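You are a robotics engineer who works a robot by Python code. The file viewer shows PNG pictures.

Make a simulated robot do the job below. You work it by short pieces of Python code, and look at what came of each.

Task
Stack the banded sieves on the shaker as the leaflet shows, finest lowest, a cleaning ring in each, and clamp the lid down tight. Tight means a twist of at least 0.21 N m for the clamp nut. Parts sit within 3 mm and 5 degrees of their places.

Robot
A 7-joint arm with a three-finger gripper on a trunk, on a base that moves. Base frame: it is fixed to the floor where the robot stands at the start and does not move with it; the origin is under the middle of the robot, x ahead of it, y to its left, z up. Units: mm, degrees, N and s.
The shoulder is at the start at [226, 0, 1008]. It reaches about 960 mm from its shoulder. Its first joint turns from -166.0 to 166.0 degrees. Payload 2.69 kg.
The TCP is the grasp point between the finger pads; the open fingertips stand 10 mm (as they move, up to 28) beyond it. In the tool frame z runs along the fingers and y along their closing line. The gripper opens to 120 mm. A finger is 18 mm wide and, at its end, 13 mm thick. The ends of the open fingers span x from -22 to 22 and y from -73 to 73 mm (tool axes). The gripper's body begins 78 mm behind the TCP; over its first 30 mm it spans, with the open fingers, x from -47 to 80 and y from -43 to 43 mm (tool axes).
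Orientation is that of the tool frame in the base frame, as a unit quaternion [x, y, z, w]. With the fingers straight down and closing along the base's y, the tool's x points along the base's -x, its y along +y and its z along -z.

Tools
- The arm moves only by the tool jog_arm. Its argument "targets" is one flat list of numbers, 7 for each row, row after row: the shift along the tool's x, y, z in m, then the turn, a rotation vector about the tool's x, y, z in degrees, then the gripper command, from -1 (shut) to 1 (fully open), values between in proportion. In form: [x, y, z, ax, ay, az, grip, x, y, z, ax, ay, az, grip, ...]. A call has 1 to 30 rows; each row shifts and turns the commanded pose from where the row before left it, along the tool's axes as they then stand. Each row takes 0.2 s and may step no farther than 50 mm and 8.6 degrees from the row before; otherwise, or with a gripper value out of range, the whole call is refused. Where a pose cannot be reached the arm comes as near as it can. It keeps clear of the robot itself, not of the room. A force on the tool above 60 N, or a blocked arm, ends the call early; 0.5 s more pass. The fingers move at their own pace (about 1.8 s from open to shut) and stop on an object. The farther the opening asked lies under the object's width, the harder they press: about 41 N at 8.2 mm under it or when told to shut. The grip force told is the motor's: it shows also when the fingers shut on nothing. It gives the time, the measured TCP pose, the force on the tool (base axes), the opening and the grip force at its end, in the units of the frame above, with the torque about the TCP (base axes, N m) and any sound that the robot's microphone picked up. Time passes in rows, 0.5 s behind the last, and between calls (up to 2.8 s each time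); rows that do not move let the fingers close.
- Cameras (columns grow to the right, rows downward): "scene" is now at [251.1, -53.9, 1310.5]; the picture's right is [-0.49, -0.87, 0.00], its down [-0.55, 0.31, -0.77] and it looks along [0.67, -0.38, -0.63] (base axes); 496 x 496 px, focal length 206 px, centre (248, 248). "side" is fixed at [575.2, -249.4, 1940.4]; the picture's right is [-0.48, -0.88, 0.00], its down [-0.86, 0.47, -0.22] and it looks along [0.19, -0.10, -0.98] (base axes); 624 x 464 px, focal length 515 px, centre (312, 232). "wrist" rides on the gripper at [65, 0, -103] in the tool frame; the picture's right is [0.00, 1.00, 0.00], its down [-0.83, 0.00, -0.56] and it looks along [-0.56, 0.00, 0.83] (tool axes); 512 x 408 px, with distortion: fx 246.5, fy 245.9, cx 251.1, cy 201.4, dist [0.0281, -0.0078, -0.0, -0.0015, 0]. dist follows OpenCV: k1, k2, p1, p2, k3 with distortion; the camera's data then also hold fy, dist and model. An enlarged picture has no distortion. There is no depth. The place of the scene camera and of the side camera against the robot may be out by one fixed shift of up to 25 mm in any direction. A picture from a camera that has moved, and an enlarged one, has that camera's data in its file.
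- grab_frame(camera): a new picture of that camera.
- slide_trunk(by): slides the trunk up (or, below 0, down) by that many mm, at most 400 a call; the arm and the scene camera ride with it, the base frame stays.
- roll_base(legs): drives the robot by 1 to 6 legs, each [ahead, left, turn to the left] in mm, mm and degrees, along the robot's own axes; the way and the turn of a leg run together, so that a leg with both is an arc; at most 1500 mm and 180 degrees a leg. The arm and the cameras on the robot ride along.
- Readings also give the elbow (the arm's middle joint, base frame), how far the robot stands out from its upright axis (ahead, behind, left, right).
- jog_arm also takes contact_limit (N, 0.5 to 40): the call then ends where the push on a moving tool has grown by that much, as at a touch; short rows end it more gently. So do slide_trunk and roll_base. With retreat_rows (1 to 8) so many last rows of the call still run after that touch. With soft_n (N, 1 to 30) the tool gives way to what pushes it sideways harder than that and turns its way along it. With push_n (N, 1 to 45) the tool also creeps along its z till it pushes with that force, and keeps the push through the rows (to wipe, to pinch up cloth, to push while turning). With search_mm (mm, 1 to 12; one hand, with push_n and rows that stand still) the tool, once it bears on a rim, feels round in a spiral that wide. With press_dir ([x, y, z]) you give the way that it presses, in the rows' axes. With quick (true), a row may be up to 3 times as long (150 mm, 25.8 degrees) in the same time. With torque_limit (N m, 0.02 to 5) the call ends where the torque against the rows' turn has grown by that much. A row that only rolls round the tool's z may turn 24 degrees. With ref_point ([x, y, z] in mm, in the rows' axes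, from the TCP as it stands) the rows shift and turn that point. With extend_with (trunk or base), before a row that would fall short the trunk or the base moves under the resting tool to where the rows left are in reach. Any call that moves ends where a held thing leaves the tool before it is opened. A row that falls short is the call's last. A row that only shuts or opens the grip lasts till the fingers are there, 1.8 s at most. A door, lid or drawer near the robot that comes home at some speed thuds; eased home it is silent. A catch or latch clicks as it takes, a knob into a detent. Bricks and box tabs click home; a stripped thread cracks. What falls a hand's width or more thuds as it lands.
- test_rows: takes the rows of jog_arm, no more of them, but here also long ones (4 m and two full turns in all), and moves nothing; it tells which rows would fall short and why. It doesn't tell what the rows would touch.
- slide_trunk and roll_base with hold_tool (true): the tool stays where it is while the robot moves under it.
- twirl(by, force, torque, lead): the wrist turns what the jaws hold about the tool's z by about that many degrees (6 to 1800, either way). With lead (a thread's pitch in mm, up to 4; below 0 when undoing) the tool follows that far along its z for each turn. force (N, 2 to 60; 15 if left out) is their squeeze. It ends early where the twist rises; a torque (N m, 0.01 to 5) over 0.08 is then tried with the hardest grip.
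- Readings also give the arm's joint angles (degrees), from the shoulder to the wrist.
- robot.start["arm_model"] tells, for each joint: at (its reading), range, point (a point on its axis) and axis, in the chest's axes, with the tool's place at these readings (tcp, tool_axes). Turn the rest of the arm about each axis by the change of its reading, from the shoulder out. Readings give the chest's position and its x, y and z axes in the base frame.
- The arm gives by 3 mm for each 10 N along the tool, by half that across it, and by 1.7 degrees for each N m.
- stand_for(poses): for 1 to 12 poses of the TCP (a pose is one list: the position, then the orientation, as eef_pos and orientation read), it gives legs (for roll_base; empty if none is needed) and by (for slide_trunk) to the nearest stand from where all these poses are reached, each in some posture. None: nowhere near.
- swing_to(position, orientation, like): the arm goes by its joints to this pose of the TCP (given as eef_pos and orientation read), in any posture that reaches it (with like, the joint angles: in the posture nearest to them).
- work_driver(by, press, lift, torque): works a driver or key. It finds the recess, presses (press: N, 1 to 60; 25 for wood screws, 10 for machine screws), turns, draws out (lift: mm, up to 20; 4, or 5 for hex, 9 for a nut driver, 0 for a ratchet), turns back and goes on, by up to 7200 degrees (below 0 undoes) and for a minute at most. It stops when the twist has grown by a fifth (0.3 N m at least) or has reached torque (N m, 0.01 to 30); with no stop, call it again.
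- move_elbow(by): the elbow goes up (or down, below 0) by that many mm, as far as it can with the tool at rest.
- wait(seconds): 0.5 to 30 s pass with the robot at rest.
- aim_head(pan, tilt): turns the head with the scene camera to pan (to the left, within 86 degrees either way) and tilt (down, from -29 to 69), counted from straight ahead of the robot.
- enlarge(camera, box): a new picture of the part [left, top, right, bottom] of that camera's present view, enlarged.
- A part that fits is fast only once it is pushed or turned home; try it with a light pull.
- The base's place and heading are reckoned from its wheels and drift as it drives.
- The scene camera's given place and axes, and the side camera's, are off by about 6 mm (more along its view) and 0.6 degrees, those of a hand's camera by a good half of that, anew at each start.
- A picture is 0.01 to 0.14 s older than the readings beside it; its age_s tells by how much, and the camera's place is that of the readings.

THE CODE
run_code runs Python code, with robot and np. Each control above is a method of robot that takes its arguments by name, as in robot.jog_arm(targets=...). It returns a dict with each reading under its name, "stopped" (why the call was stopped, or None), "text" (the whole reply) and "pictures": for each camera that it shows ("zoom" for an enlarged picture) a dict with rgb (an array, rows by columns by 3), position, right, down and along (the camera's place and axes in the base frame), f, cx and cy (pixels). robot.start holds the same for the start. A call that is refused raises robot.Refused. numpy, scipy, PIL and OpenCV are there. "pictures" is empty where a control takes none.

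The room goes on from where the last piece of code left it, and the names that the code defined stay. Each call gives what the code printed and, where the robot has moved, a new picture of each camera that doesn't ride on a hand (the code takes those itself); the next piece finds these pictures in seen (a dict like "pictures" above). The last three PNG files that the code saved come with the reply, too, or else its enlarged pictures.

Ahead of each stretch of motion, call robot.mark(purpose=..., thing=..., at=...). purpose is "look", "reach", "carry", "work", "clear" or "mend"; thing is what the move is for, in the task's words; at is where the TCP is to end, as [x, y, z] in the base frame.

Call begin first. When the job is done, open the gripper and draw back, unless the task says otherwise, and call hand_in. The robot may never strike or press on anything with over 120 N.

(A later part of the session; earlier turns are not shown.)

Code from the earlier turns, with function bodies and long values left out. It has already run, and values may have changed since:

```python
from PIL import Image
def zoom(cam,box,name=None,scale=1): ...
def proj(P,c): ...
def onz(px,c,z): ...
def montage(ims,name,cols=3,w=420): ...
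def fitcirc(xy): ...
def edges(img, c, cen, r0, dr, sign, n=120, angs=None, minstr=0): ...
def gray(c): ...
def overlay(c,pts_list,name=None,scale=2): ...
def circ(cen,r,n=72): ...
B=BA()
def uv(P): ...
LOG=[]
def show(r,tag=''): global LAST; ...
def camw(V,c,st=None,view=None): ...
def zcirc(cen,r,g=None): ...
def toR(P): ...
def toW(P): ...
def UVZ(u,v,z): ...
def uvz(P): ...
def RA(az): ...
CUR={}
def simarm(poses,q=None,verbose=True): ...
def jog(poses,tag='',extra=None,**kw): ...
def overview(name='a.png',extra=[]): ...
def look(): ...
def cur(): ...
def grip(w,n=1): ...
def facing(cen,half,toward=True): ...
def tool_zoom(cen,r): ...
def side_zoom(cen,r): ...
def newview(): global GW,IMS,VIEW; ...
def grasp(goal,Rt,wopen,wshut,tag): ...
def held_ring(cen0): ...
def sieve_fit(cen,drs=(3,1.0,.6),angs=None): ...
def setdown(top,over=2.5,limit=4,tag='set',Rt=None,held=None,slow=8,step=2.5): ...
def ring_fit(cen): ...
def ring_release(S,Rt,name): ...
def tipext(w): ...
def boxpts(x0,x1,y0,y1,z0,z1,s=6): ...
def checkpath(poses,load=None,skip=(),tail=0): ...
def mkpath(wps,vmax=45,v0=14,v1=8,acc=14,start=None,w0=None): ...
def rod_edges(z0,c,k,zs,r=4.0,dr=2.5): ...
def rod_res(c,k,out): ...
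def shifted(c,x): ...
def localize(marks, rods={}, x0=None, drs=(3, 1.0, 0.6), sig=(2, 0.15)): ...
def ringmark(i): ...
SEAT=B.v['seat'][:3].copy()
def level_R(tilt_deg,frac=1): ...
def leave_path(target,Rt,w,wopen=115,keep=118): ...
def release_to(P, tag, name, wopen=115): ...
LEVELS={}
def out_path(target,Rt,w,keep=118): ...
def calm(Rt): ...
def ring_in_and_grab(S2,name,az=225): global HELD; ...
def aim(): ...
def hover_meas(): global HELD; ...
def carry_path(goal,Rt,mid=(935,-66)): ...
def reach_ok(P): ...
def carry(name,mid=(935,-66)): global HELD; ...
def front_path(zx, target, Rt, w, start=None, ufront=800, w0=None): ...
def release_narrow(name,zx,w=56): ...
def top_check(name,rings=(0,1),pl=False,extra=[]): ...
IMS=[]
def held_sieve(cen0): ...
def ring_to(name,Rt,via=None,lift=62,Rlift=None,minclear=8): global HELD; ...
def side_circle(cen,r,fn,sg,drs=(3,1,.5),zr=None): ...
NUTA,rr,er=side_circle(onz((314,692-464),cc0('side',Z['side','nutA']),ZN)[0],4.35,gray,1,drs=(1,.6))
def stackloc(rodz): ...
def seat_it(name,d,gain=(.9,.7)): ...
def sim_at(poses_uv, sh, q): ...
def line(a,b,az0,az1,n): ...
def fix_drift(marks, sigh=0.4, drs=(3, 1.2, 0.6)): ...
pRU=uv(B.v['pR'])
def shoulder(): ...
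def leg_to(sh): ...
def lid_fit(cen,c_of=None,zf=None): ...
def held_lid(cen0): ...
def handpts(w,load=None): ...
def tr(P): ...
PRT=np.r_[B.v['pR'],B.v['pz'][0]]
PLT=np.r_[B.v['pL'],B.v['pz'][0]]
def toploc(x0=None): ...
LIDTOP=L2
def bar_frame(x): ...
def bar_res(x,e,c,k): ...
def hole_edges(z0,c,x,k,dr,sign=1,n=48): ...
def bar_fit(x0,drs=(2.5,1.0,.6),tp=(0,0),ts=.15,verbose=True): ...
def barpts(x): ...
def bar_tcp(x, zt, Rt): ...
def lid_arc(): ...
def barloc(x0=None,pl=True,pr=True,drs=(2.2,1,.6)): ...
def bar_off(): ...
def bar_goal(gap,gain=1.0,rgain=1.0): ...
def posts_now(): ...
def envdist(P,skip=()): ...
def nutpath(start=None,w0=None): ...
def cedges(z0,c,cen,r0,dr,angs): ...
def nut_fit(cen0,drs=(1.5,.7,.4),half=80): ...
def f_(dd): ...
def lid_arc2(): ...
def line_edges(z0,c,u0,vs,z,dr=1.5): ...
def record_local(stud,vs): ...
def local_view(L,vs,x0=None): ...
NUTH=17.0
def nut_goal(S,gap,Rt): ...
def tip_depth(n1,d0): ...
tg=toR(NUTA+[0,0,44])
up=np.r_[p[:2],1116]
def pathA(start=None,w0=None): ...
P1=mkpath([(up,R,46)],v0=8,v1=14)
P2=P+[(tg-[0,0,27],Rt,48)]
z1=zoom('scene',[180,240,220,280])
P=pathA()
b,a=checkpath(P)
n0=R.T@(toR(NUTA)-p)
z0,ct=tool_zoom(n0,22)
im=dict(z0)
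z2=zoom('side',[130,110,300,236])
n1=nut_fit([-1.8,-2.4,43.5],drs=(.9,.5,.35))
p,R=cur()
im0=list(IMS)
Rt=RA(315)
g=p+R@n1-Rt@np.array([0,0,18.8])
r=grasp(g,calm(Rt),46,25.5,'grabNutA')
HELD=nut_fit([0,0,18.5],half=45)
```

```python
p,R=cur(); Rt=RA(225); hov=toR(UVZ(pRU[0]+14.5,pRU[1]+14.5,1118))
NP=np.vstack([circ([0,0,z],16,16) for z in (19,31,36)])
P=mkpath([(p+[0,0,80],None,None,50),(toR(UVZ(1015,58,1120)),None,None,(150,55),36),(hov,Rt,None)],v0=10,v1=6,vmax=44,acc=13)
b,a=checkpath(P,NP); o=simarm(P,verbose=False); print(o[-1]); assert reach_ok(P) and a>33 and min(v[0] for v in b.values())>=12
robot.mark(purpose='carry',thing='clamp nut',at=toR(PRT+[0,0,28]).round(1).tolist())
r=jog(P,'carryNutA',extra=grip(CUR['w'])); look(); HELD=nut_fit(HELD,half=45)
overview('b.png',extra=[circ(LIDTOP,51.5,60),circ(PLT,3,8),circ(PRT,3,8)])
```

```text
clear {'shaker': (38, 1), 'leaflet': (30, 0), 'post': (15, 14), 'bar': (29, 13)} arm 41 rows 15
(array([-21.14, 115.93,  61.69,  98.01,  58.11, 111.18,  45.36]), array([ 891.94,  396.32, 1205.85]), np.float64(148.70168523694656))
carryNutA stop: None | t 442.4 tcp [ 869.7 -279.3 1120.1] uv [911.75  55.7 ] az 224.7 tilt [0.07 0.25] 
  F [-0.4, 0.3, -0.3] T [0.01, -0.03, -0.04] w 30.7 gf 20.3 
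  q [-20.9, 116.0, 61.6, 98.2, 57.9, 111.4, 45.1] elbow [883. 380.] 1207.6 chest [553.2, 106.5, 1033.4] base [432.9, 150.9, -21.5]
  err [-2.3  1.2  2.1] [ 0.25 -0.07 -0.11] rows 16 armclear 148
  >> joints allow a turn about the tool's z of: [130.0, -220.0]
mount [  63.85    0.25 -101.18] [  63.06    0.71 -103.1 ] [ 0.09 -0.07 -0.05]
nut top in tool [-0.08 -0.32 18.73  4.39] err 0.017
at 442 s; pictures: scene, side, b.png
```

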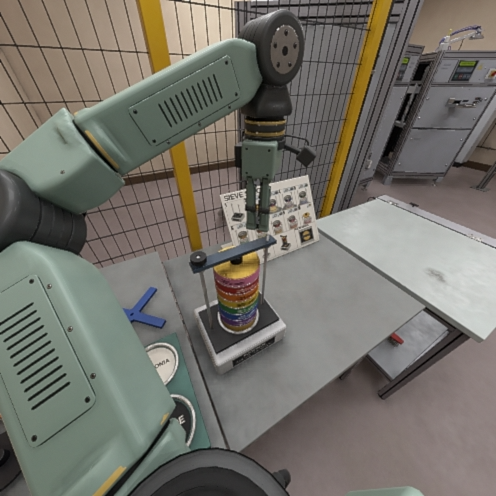

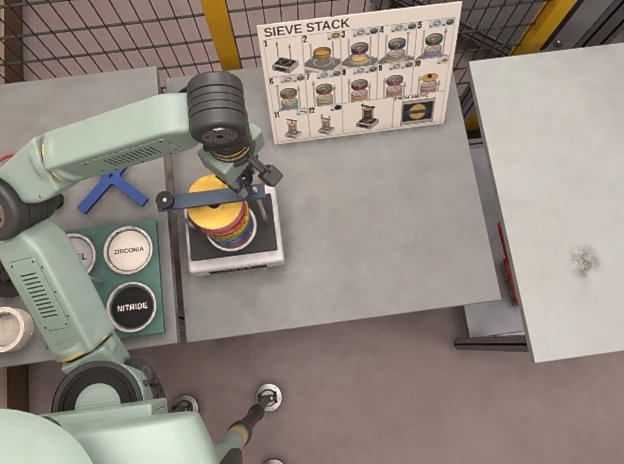

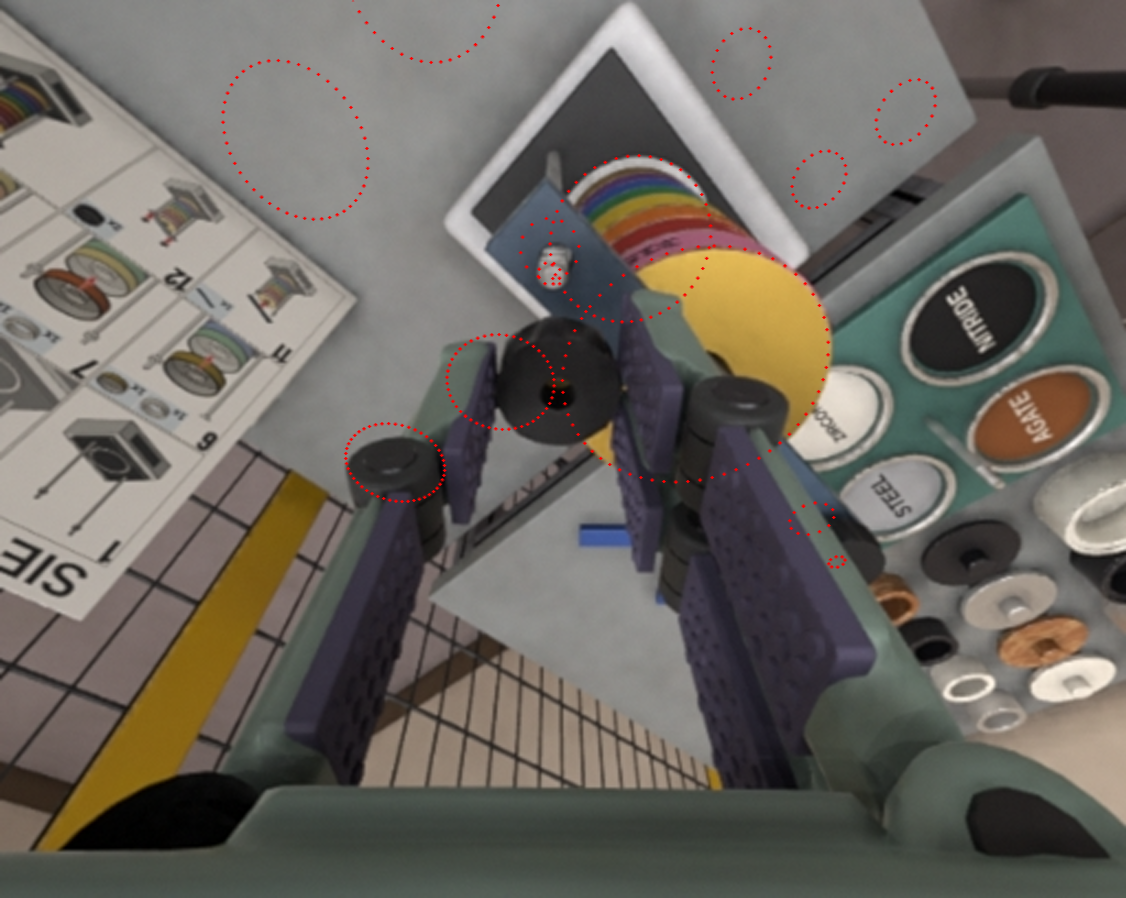

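```python
def vis_arc(cen,r,test):
    a=np.linspace(0,2*np.pi,180,endpoint=False); px=proj(cen+np.c_[np.cos(a),np.sin(a),0*a]*r,camw(B.v,GW))*2.2; return a[test(px)]
def locR(x0=None,stud=False):
    cam=camw(B.v,GW)['position']; a=vis_arc(LIDTOP,51.5,lambda px:((px[:,1]<285)|((px[:,0]>745)&(px[:,1]<370))|(px[:,0]>800)))
    Pw=LIDTOP+np.c_[np.cos(a),np.sin(a),0*a]*51.5; X=uv(cam+(Pw-cam)*((1048-cam[2])/(Pw[:,2]-cam[2]))[:,None]); a=a[np.abs(X[:,0]-909.4)>17]
    sa=facing(SEAT,44); Pw=SEAT+np.c_[np.cos(sa),np.sin(sa),0*sa]*56; X=uv(cam+(Pw-cam)*((1048-cam[2])/(Pw[:,2]-cam[2]))[:,None]); sa=sa[(np.abs(X[:,0]-909.4)>16)|(X[:,1]<32)]
    m=[('seat',SEAT,56.0,gray,-1,sa),('lid',LIDTOP,51.5,lambda z:z['rgb'][...,1].astype(float)-z['rgb'][...,2],-1,a)]
    if stud: m+=[('pRtop',PRT,3.02,gray,-1,None)]
    return localize(m,sig=(1.5,.12),x0=x0,drs=(2.2,1,.6))
IMS.clear(); xs_=locR(stud=True); p,R=cur(); print('with stud: stud in tool',R.T@(toR(PRT)-p)); im0=list(IMS); IMS.clear()
x=locR(xs_); p,R=cur()
z0=zcirc(PRT,7); c=shifted(camw(B.v,z0),x); SR=PRT.copy()
for dr in (1.2,.6):
    e,_=edges(gray(z0),c,SR,3.02,dr,-1,n=48); cc_,rr,er=fitcirc(onz(e,c,SR[2])[:,:2]); SR[:2]=cc_
print('stud by lid+seat',(SR-PRT).round(2),round(rr,3),'in tool',R.T@(toR(SR)-p)); montage(im0,'a.png',3,420)
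```

```text
view error [-0.63 -0.97 -0.27 -0.09 -0.04 -0.04] {'seat': (60, -0.01), 'lid': (71, -0.0), 'pRtop': (60, 0.05)}
with stud: stud in tool [18.23 -1.79 51.3 ]
view error [-0.53 -0.8  -0.35 -0.12 -0.04  0.  ] {'seat': (60, -0.0), 'lid': (71, -0.0)}
stud by lid+seat [0.17 0.03 0.  ] 3.126 in tool [18.18 -1.9  51.22]
at 442 s; pictures: a.png
```

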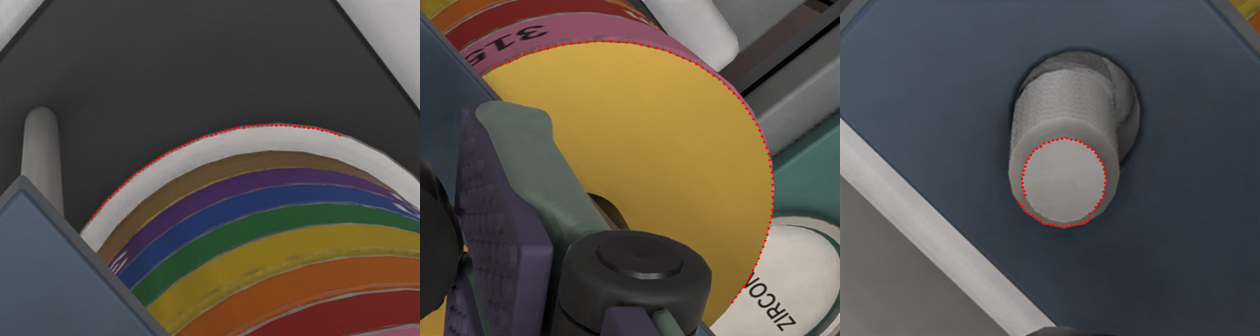

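```python
SR=(SR+PRT)/2; Rt=calm(RA(225)); g=nut_goal(SR,4,Rt)
P=mkpath([(g+[0,0,5],Rt,None,(12,5)),(g,Rt,None)],vmax=10,v0=7,v1=4,acc=5); assert reach_ok(P)
r=jog(P,'nutAOver',extra=grip(CUR['w'])); look(); HELD=nut_fit(HELD,half=45)
x=locR(x); p,R=cur(); d=toW(p+R@(HELD+[0,0,NUTH]))-SR; print('nut bottom - stud top',uvz(d).round(2),'tilt',np.degrees(R[:2,2]))
z1=zoom('scene',[245,210,290,255]); z2,_=side_zoom(PRT,30); montage(IMS+[GW['rgb'],z1['rgb'],z2['rgb']],'a.png',3,420)
```

```text
nutAOver stop: None | t 443.7 tcp [ 854.  -289.5 1106.5] uv [900.83  40.49] az 224.8 tilt [0.18 0.27] 
  F [-0.1, 0.1, 0.3] T [-0.03, 0.01, 0.01] w 30.7 gf 19.9 
  q [-19.3, 115.9, 62.7, 99.8, 58.0, 109.6, 42.6] elbow [887. 374.] 1203.6 chest [553.1, 106.5, 1033.4] base [432.9, 150.9, -21.5]
  err [ 1.  -1.  -0.5] [ 0.12 -0.12  0.08] rows 5 armclear 140
  >> joints allow a turn about the tool's z of: [130.0, -220.0]
mount [  63.1     1.08 -103.6 ] [  63.25    0.78 -102.94] [ 0.05 -0.2  -0.17]
nut top in tool [-0.12 -0.3  18.77  4.38] err 0.015
view error [-1.19 -0.88 -0.8  -0.06 -0.15  0.  ] {'seat': (72, 0.0), 'lid': (54, -0.0)}
nut bottom - stud top [ 0.6  -0.53  3.89] tilt [0.23 0.25]
at 444 s; pictures: scene, side, a.png
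```

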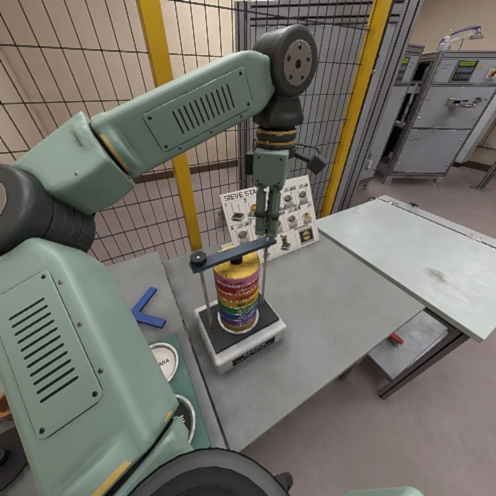

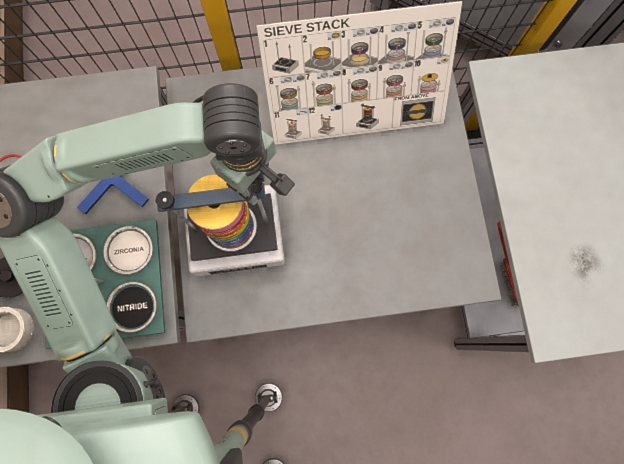

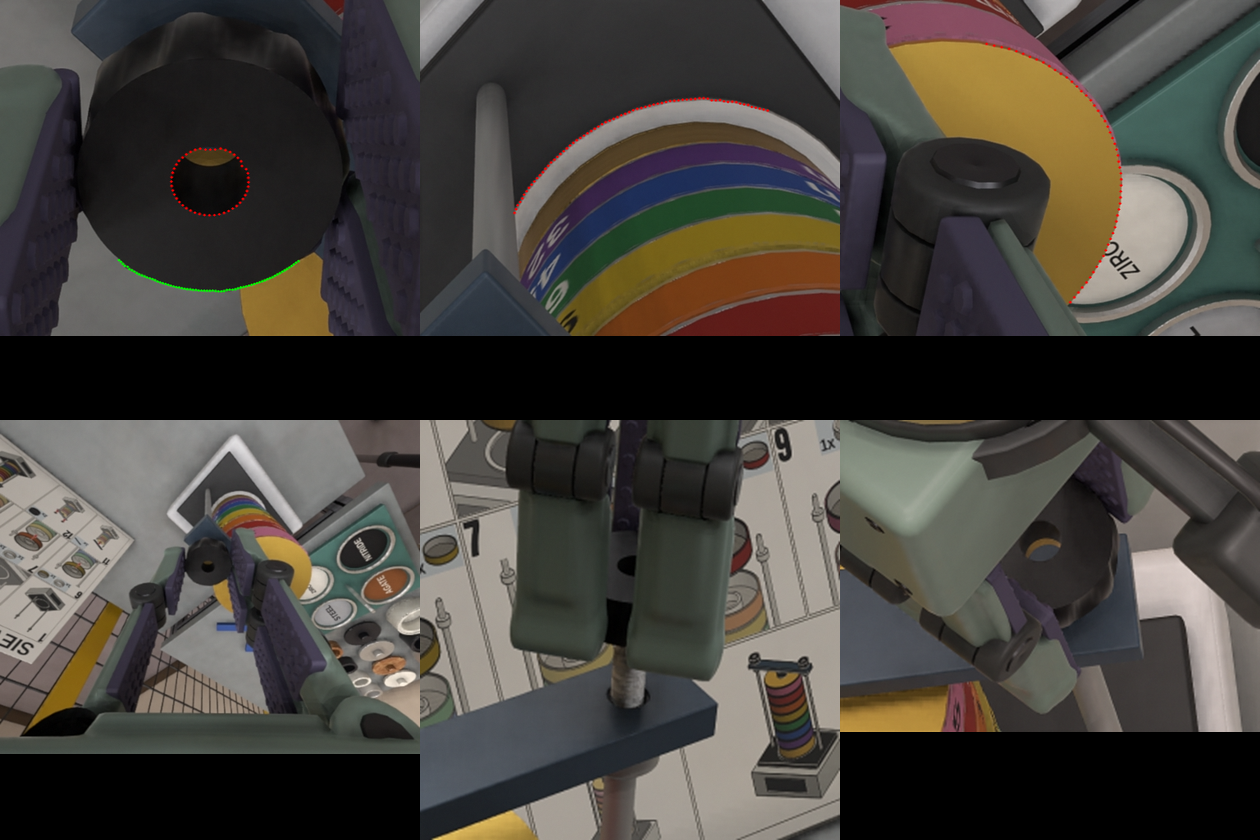

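```python
p,R=cur(); Rt=calm(RA(225)); g=nut_goal(SR+np.r_[d[:2]*.15,0],0,Rt); w=CUR['w']
poses=[(p,R,w)]+[(g-[0,0,z],Rt,w) for z in (-2,0,2,4.5,7,9,11,12.5)]; assert reach_ok(poses)
r=jog(poses,'nutADown',contact_limit=4); look(); HELD=nut_fit(HELD,half=45)
x=locR(x); p,R=cur(); d=toW(p+R@(HELD+[0,0,NUTH]))-SR; print('nut bottom - stud top',uvz(d).round(2),'tilt',np.degrees(R[:2,2]),'tip',tip_depth(HELD,8))
z1=zoom('scene',[245,210,290,255]); montage(IMS+[z1['rgb']],'a.png',3,420)
```

```text
nutADown stop: stopped in row 8: the force on the tool changed by as much as was asked; the commanded pose now lies on the row's line, as far along as the tool got | t 446.0 tcp [ 854.8 -288.3 1094.6] uv [901.13  41.9 ] az 224.7 tilt [0.22 0.05] 
  F [-0.6, -0.3, -0.4] T [-0.05, 0.04, -0.06] w 30.7 gf 19.8 
  q [-19.8, 114.9, 63.3, 101.7, 58.6, 108.4, 42.1] elbow [890. 377.] 1201.5 chest [553.1, 106.6, 1033.4] base [432.9, 150.9, -21.5]
  err [1.8 0.3 4. ] [-0.1  -0.09 -0.03] rows 8 armclear 140
  >> joints allow a turn about the tool's z of: [130.0, -220.0]
  >> stopped in row 8: the force on the tool changed by as much as was asked; the commanded pose now lies on the row's line, as far along as the tool got
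mount [  65.62   -0.03 -102.26] [  64.18   -0.34 -102.35] [ 0.14 -0.13 -0.16]
nut top in tool [-0.11 -0.31 18.93  4.39] err 0.02
view error [-0.81  0.75 -0.43 -0.04 -0.07  0.01] {'seat': (73, 0.0), 'lid': (55, 0.0)}
nut bottom - stud top [-0.47  0.1  -9.15] tilt [0.23 0.15] tip 8.020000000000033
at 446 s; pictures: scene, side, a.png
```

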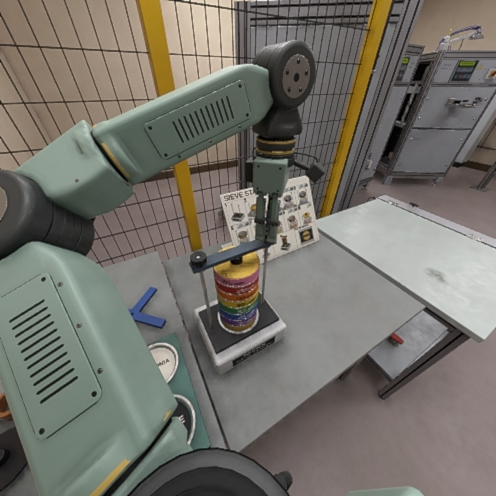

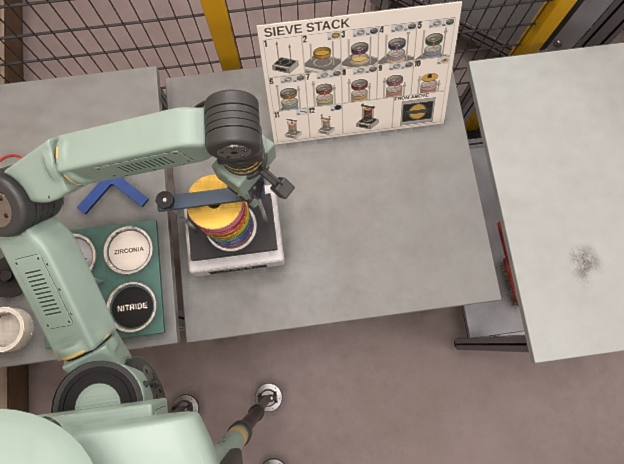

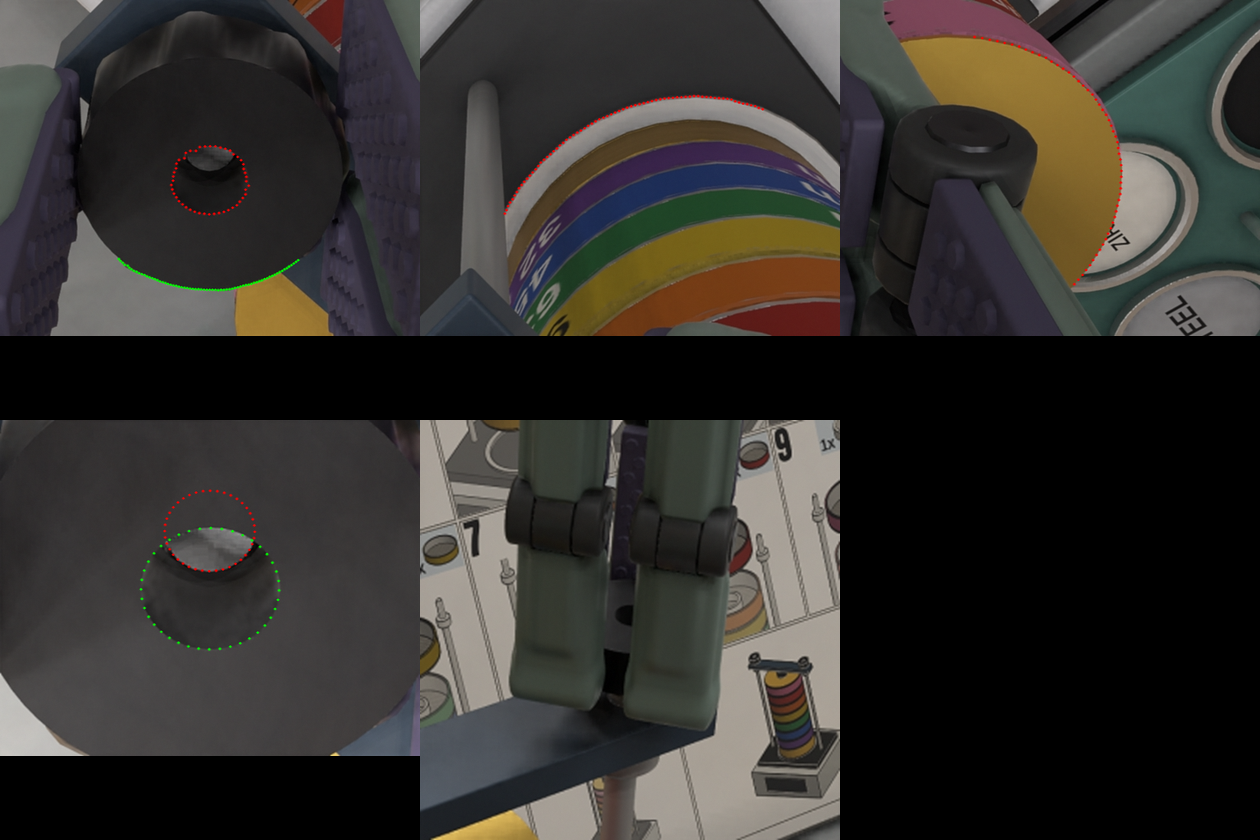

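```python
robot.mark(purpose='work',thing='clamp nut',at=(p-[0,0,5]).round(1).tolist())
r=show(robot.twirl(by=1800,force=15,torque=0.3,lead=1.25),'twirlA'); print(r['text'].split('head pan, tilt')[1]); CUR['w']=r['width']
look(); Image.fromarray(GW['rgb']).resize((1024,816),Image.LANCZOS).save('b.png')
z0,ct=tool_zoom([0,0,17],22); im=dict(z0); im['rgb']=np.clip(255*(z0['rgb']/255.)**.6,0,255).astype(np.uint8)
z1=zoom('scene',[245,215,290,260]); montage([overlay(im,[proj(circ([0,0,17],4.35,16),ct),proj(circ([0,0,17],15,40),ct)],scale=1),z1['rgb']],'a.png',2,600)
```

```text
twirlA stop: None | t 515.2 tcp [ 852.9 -288.1 1089.5] uv [899.29  41.4 ] az 114.7 tilt [-0.24 -0.09] 
  F [-0.8, 0.1, -0.6] T [0.03, 0.01, -0.01] w 45.7 gf 0.1 
  q [-15.9, 107.3, 58.3, 102.4, 63.8, 115.0, 147.8] elbow [907. 364.] 1160.7 chest [552.9, 106.9, 1031.1] base [432.9, 150.9, -21.5]
: [-29.6, 39.4]
fingers rolled: 1190.0
strokes: 8
mount [  65.57    1.57 -102.19] [  64.97    1.66 -103.81] [-0.06 -0.04 -0.1 ]
at 515 s; pictures: scene, side, b.png, a.png
```

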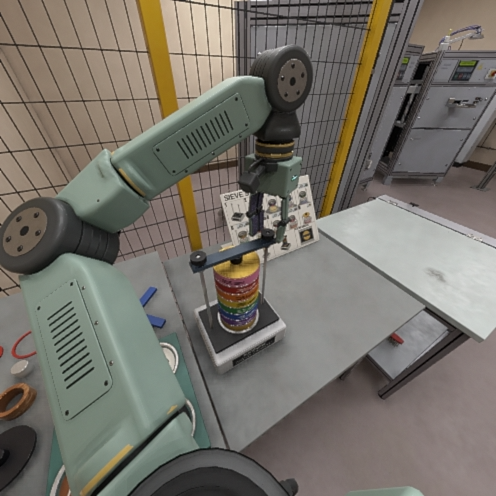

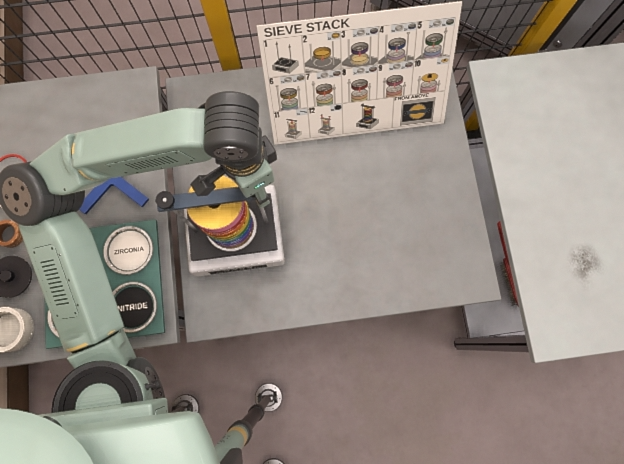

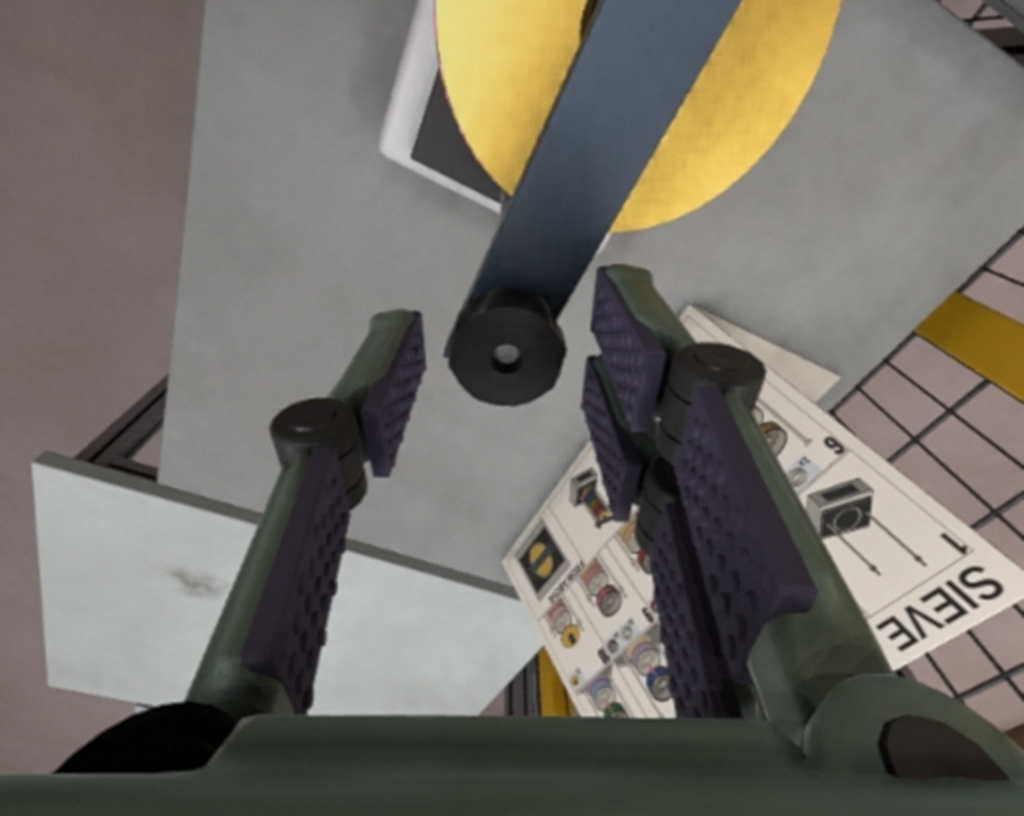

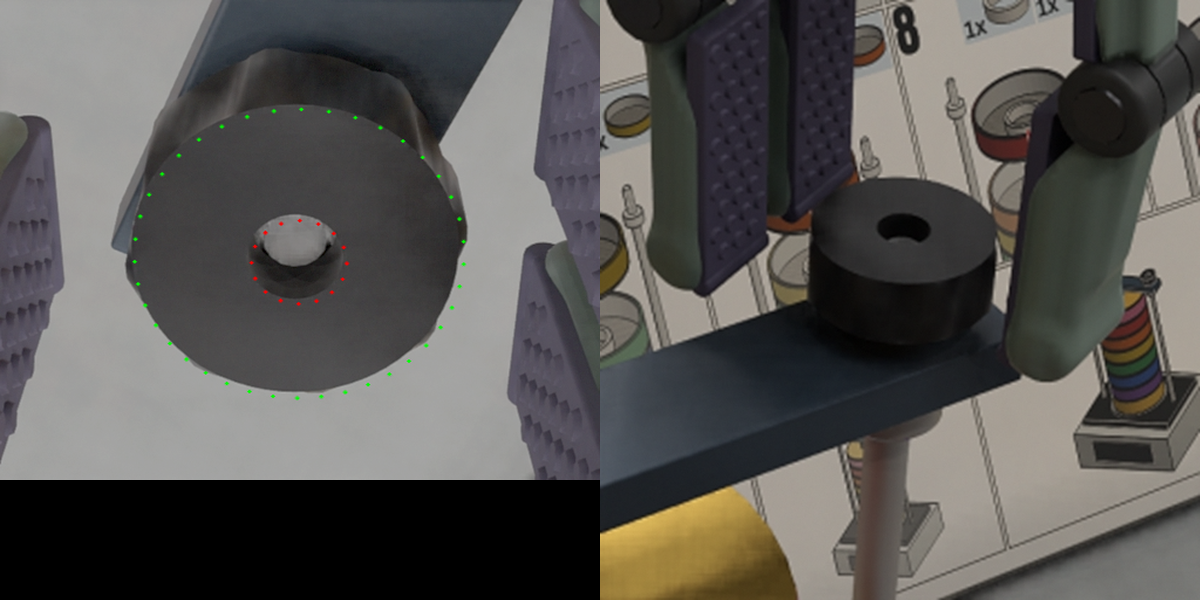

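```python
IMS.clear(); n1=nut_fit([.4,-.4,17.3],drs=(.7,.4,.3),half=60); td=tip_depth(n1,4); print('tip',td,'fingertips above the bar when seated',n1[2]+17-27.5)
assert n1[2]>15.5 and 2.9<td<5
r=show(robot.twirl(by=720,force=15,torque=0.3,lead=1.25),'twirlA2'); print(r['text'].split('head pan, tilt')[1]); CUR['w']=r['width']
look(); Image.fromarray(GW['rgb']).resize((1024,816),Image.LANCZOS).save('b.png')
z0,ct=tool_zoom([0,0,16],22); im=dict(z0); im['rgb']=np.clip(255*(z0['rgb']/255.)**.6,0,255).astype(np.uint8)
z1=zoom('scene',[245,215,290,260]); montage([overlay(im,[proj(circ([0,0,16],4.35,16),ct),proj(circ([0,0,16],15,40),ct)],scale=1),z1['rgb']],'a.png',2,600)
```

```text
nut top in tool [ 0.03 -0.34 17.98  4.39] err 0.028
tip 3.83 fingertips above the bar when seated 7.480686227321584
twirlA2 stop: the twist at the wrist rose to the torque asked for | t 547.6 tcp [ 854.7 -287.5 1088. ] uv [900.75  42.61] az 258.1 tilt [ 0.22 -0.4 ] 
  F [0.0, 0.2, 0.3] T [0.02, 0.0, 0.03] w 46.5 gf 0.1 
  q [-22.1, 117.5, 65.4, 102.8, 56.9, 104.6, 10.4] elbow [880. 389.] 1211.7 chest [552.9, 106.9, 1031.1] base [432.9, 150.9, -21.5]
: [-29.6, 39.4]
fingers rolled: 258.0
strokes: 4
stopped: the twist at the wrist rose to the torque asked for
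mount [  64.42    1.26 -102.77] [  64.06    0.85 -104.13] [-0.02 -0.2   0.04]
at 548 s; pictures: scene, side, b.png, a.png
```

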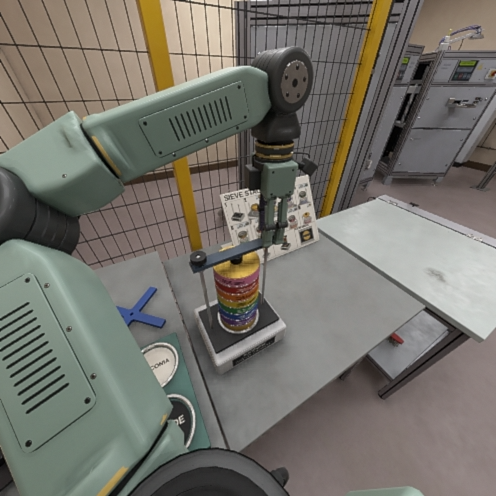

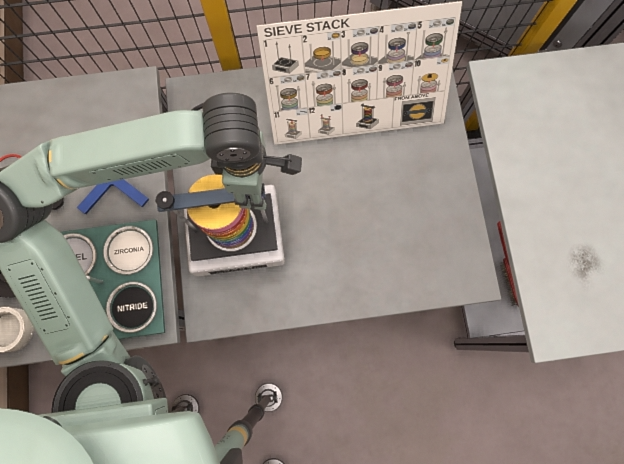

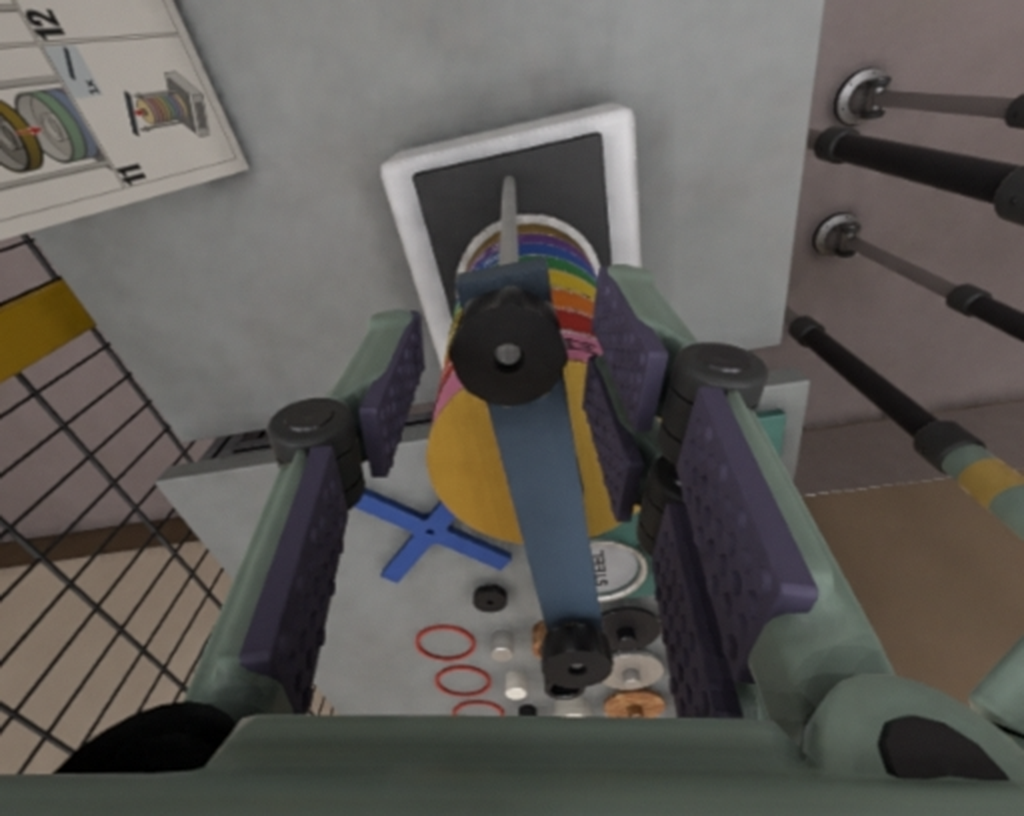

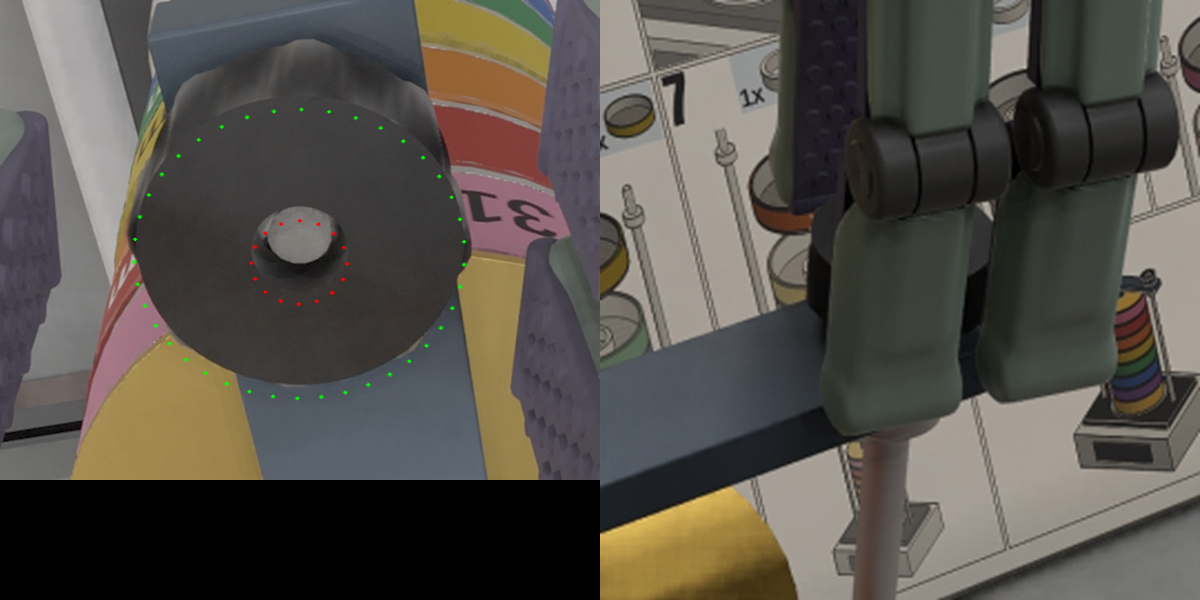

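```python
IMS.clear(); n1=nut_fit([.9,0,17.6],drs=(.7,.4,.3),half=60); print('tip',tip_depth(n1,3))
p,R=cur(); end=toR(UVZ(815,-55,1135))
P=mkpath([(p+[0,0,42],R,60,(14,30),18),(end,R,120)],v0=8,v1=10,vmax=36,acc=11)
P[1]=(*P[1][:2],max(P[1][2],50)); b,a=checkpath(P[3:]); print(np.array([uvz(toW(q_[0])) for q_ in P]).round(0)); assert reach_ok(P) and a>40 and b['post'][0]>8
robot.mark(purpose='clear',thing='clamp nut',at=end.round(1).tolist())
r=jog(P,'drawBack',extra=grip(120)); look(); overview('b.png',extra=[circ(LIDTOP,51.5,60),circ(PLT+[0,0,2.9],15,24),circ(PRT+[0,0,2.9],15,24)])
z1=zoom('scene',[175,222,305,352]); Image.fromarray(z1['rgb']).resize((992,992),Image.LANCZOS).save('a.png')
z2=zoom('side',[145,160,305,280]); Image.fromarray(z2['rgb']).resize((1100,818),Image.LANCZOS).save('c.png')
```

```text
nut top in tool [ 0.56  0.05 17.53  4.4 ] err 0.029
tip 2.9
clear {} arm 100 rows 7
[[ 909.   54. 1088.]
 [ 909.   54. 1098.]
 [ 909.   54. 1116.]
 [ 902.   46. 1129.]
 [ 889.   31. 1131.]
 [ 873.   12. 1132.]
 [ 856.   -8. 1133.]
 [ 841.  -25. 1134.]
 [ 829.  -38. 1134.]
 [ 821.  -48. 1135.]
 [ 815.  -55. 1135.]]
drawBack stop: None | t 550.0 tcp [ 725.7 -355.  1135.9] uv [805.08 -67.14] az 258.2 tilt [ 0.26 -0.25] 
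  F [0.7, -0.7, 0.3] T [0.0, 0.0, 0.04] w 119.6 gf 0.1 
  q [1.9, 120.3, 64.5, 92.8, 56.6, 110.3, -6.0] elbow [878. 257.] 1228.1 chest [552.7, 106.9, 1031.4] base [432.9, 150.9, -21.5]
  err [-0.  -0.3  0.9] [ 0.23 -0.09 -0.01] rows 11 armclear 90
  >> joints allow a turn about the tool's z of: [180.0, -160.0]
mount [  63.38   -0.84 -101.23] [  63.67   -1.56 -103.15] [-0.04 -0.01 -0.03]
at 550 s; pictures: scene, side, b.png, a.png, c.png
```

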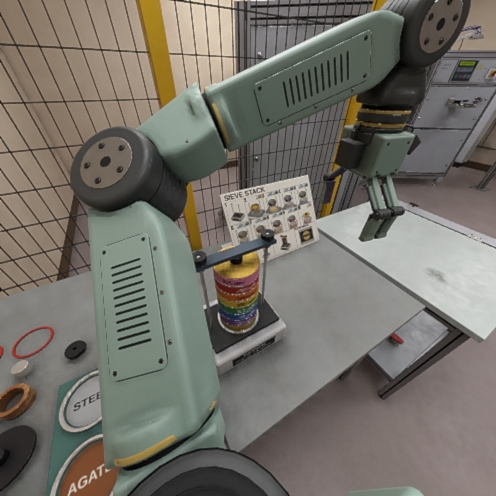

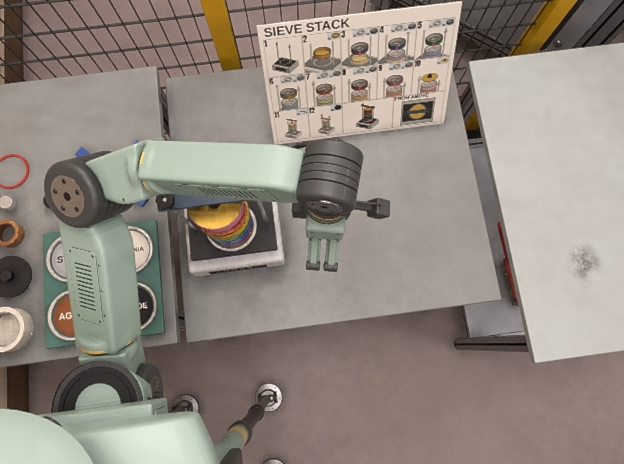

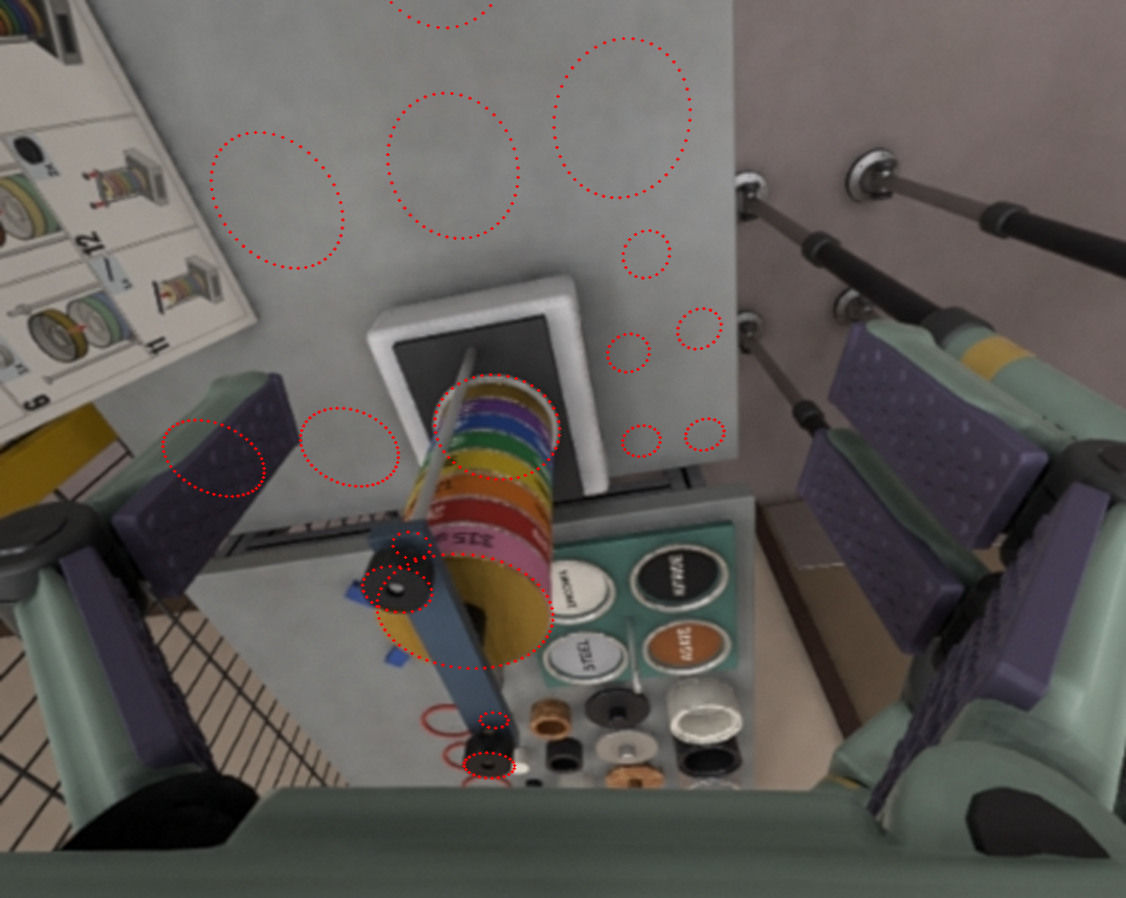

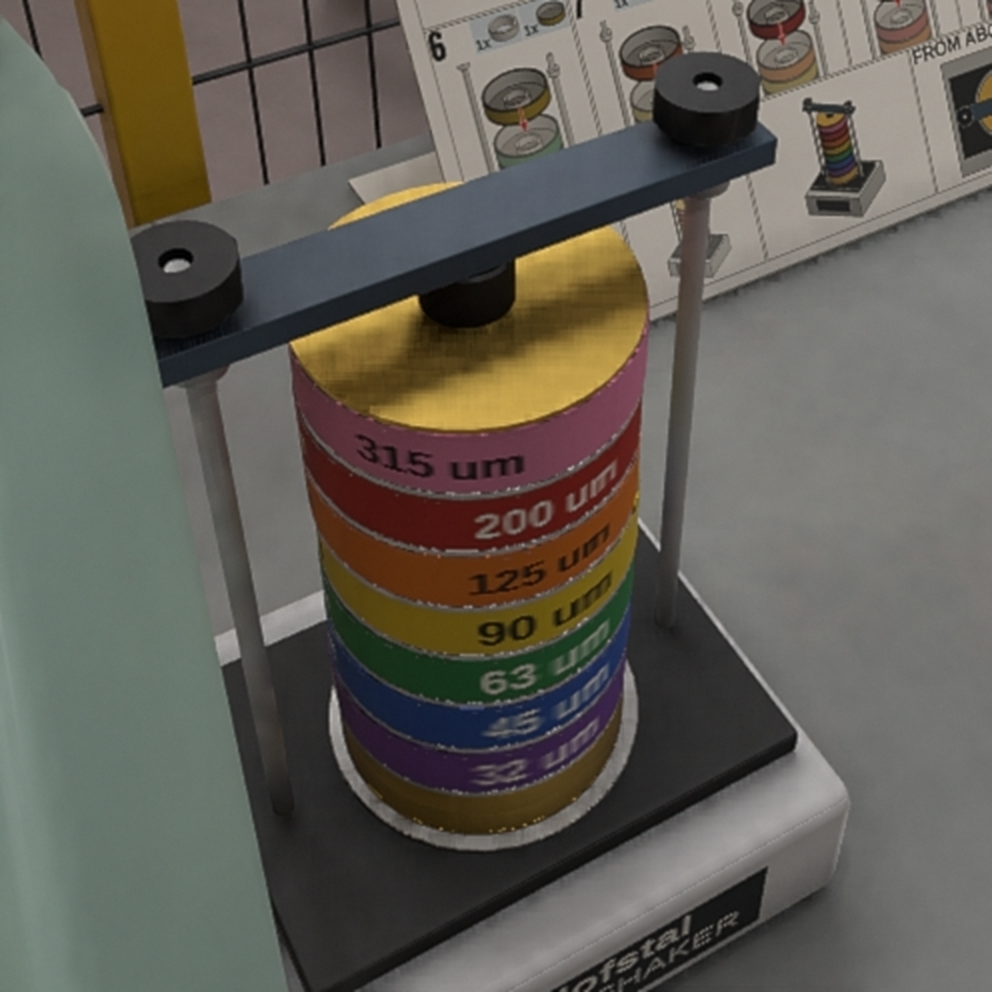

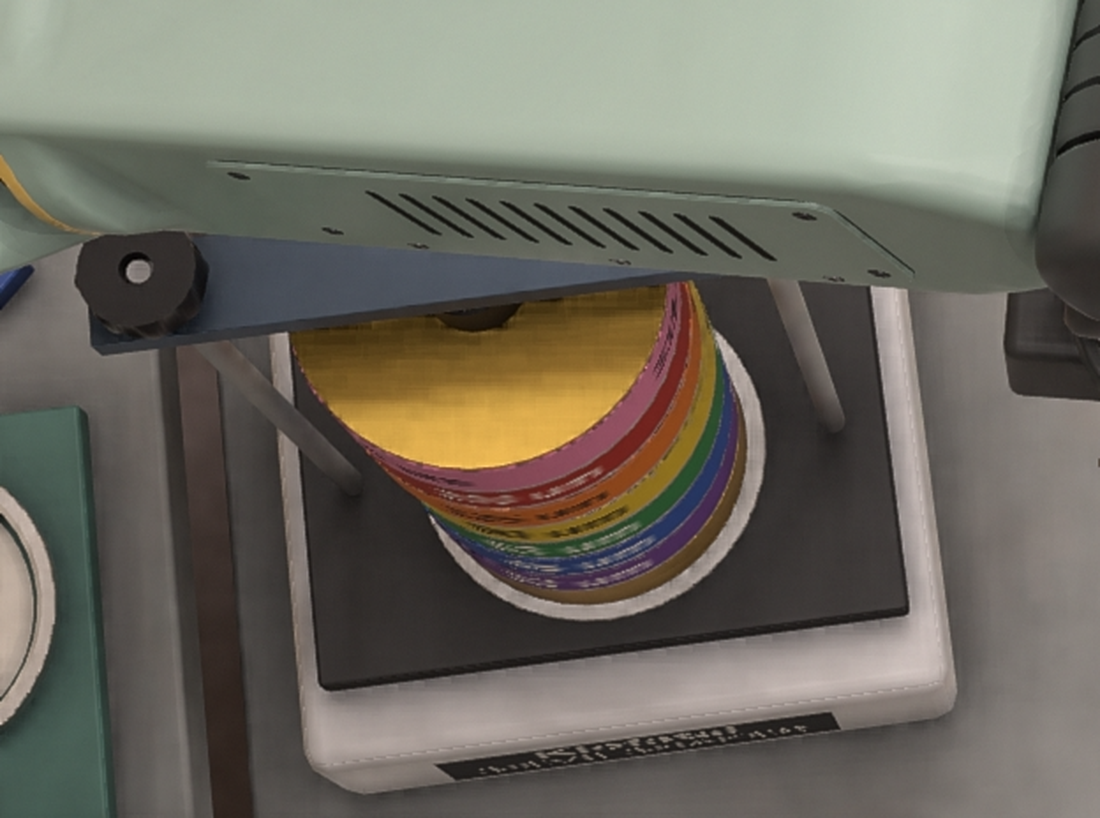

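```python
g=robot.grab_frame(camera='side')['pictures']['side']; s0=robot.start['pictures']['side']['rgb']
montage([s0,g['rgb']],'a.png',2,800)
import re
hits=[(t,l) for t,r_2 in LOG for l in r_2['text'].split('\n') if re.search('sound|crack|thud|click|bump|heard|slip|left the',l,re.I)]
print(hits); print({k:(np.round((v[0]-SEAT)[:2],1).tolist(),np.round((v[1]-SEAT)[:2],1).tolist()) for k,v in LEVELS.items()})
IMS.clear(); x=localize([('seat',SEAT,56.0,gray,-1,facing(SEAT,25)+.5)],rods={'pR':np.arange(850,990,6)},sig=(1.5,.1))
z0=zcirc(LIDTOP,54); c=shifted(camw(B.v,z0),x); overlay(z0,[proj(circ(LIDTOP,51.5,60),c),proj(circ(PRT+[0,0,2.9],15,30),c)],'b.png',1.8)
```

```text
[]
{'purple': ([0.3, 0.9], [-894.9, 208.5]), 'blue': ([0.1, 0.4], [0.4, -0.2]), 'green': ([-0.0, -0.2], [0.5, 0.3]), 'yellow': ([-0.4, -0.6], [0.8, -0.4]), 'orange': ([-0.3, 0.9], [-0.6, 0.8]), 'red': ([-0.3, 0.8], [-1.1, 0.7]), 'pink': ([-1.1, 0.9], [-0.2, 0.6])}
view error [-1.24  0.16 -0.13 -0.    0.01  0.02] {'seat': (60, -0.0), 'pR': (22, -0.02, 7.9)}
at 550 s; pictures: a.png, b.png
```

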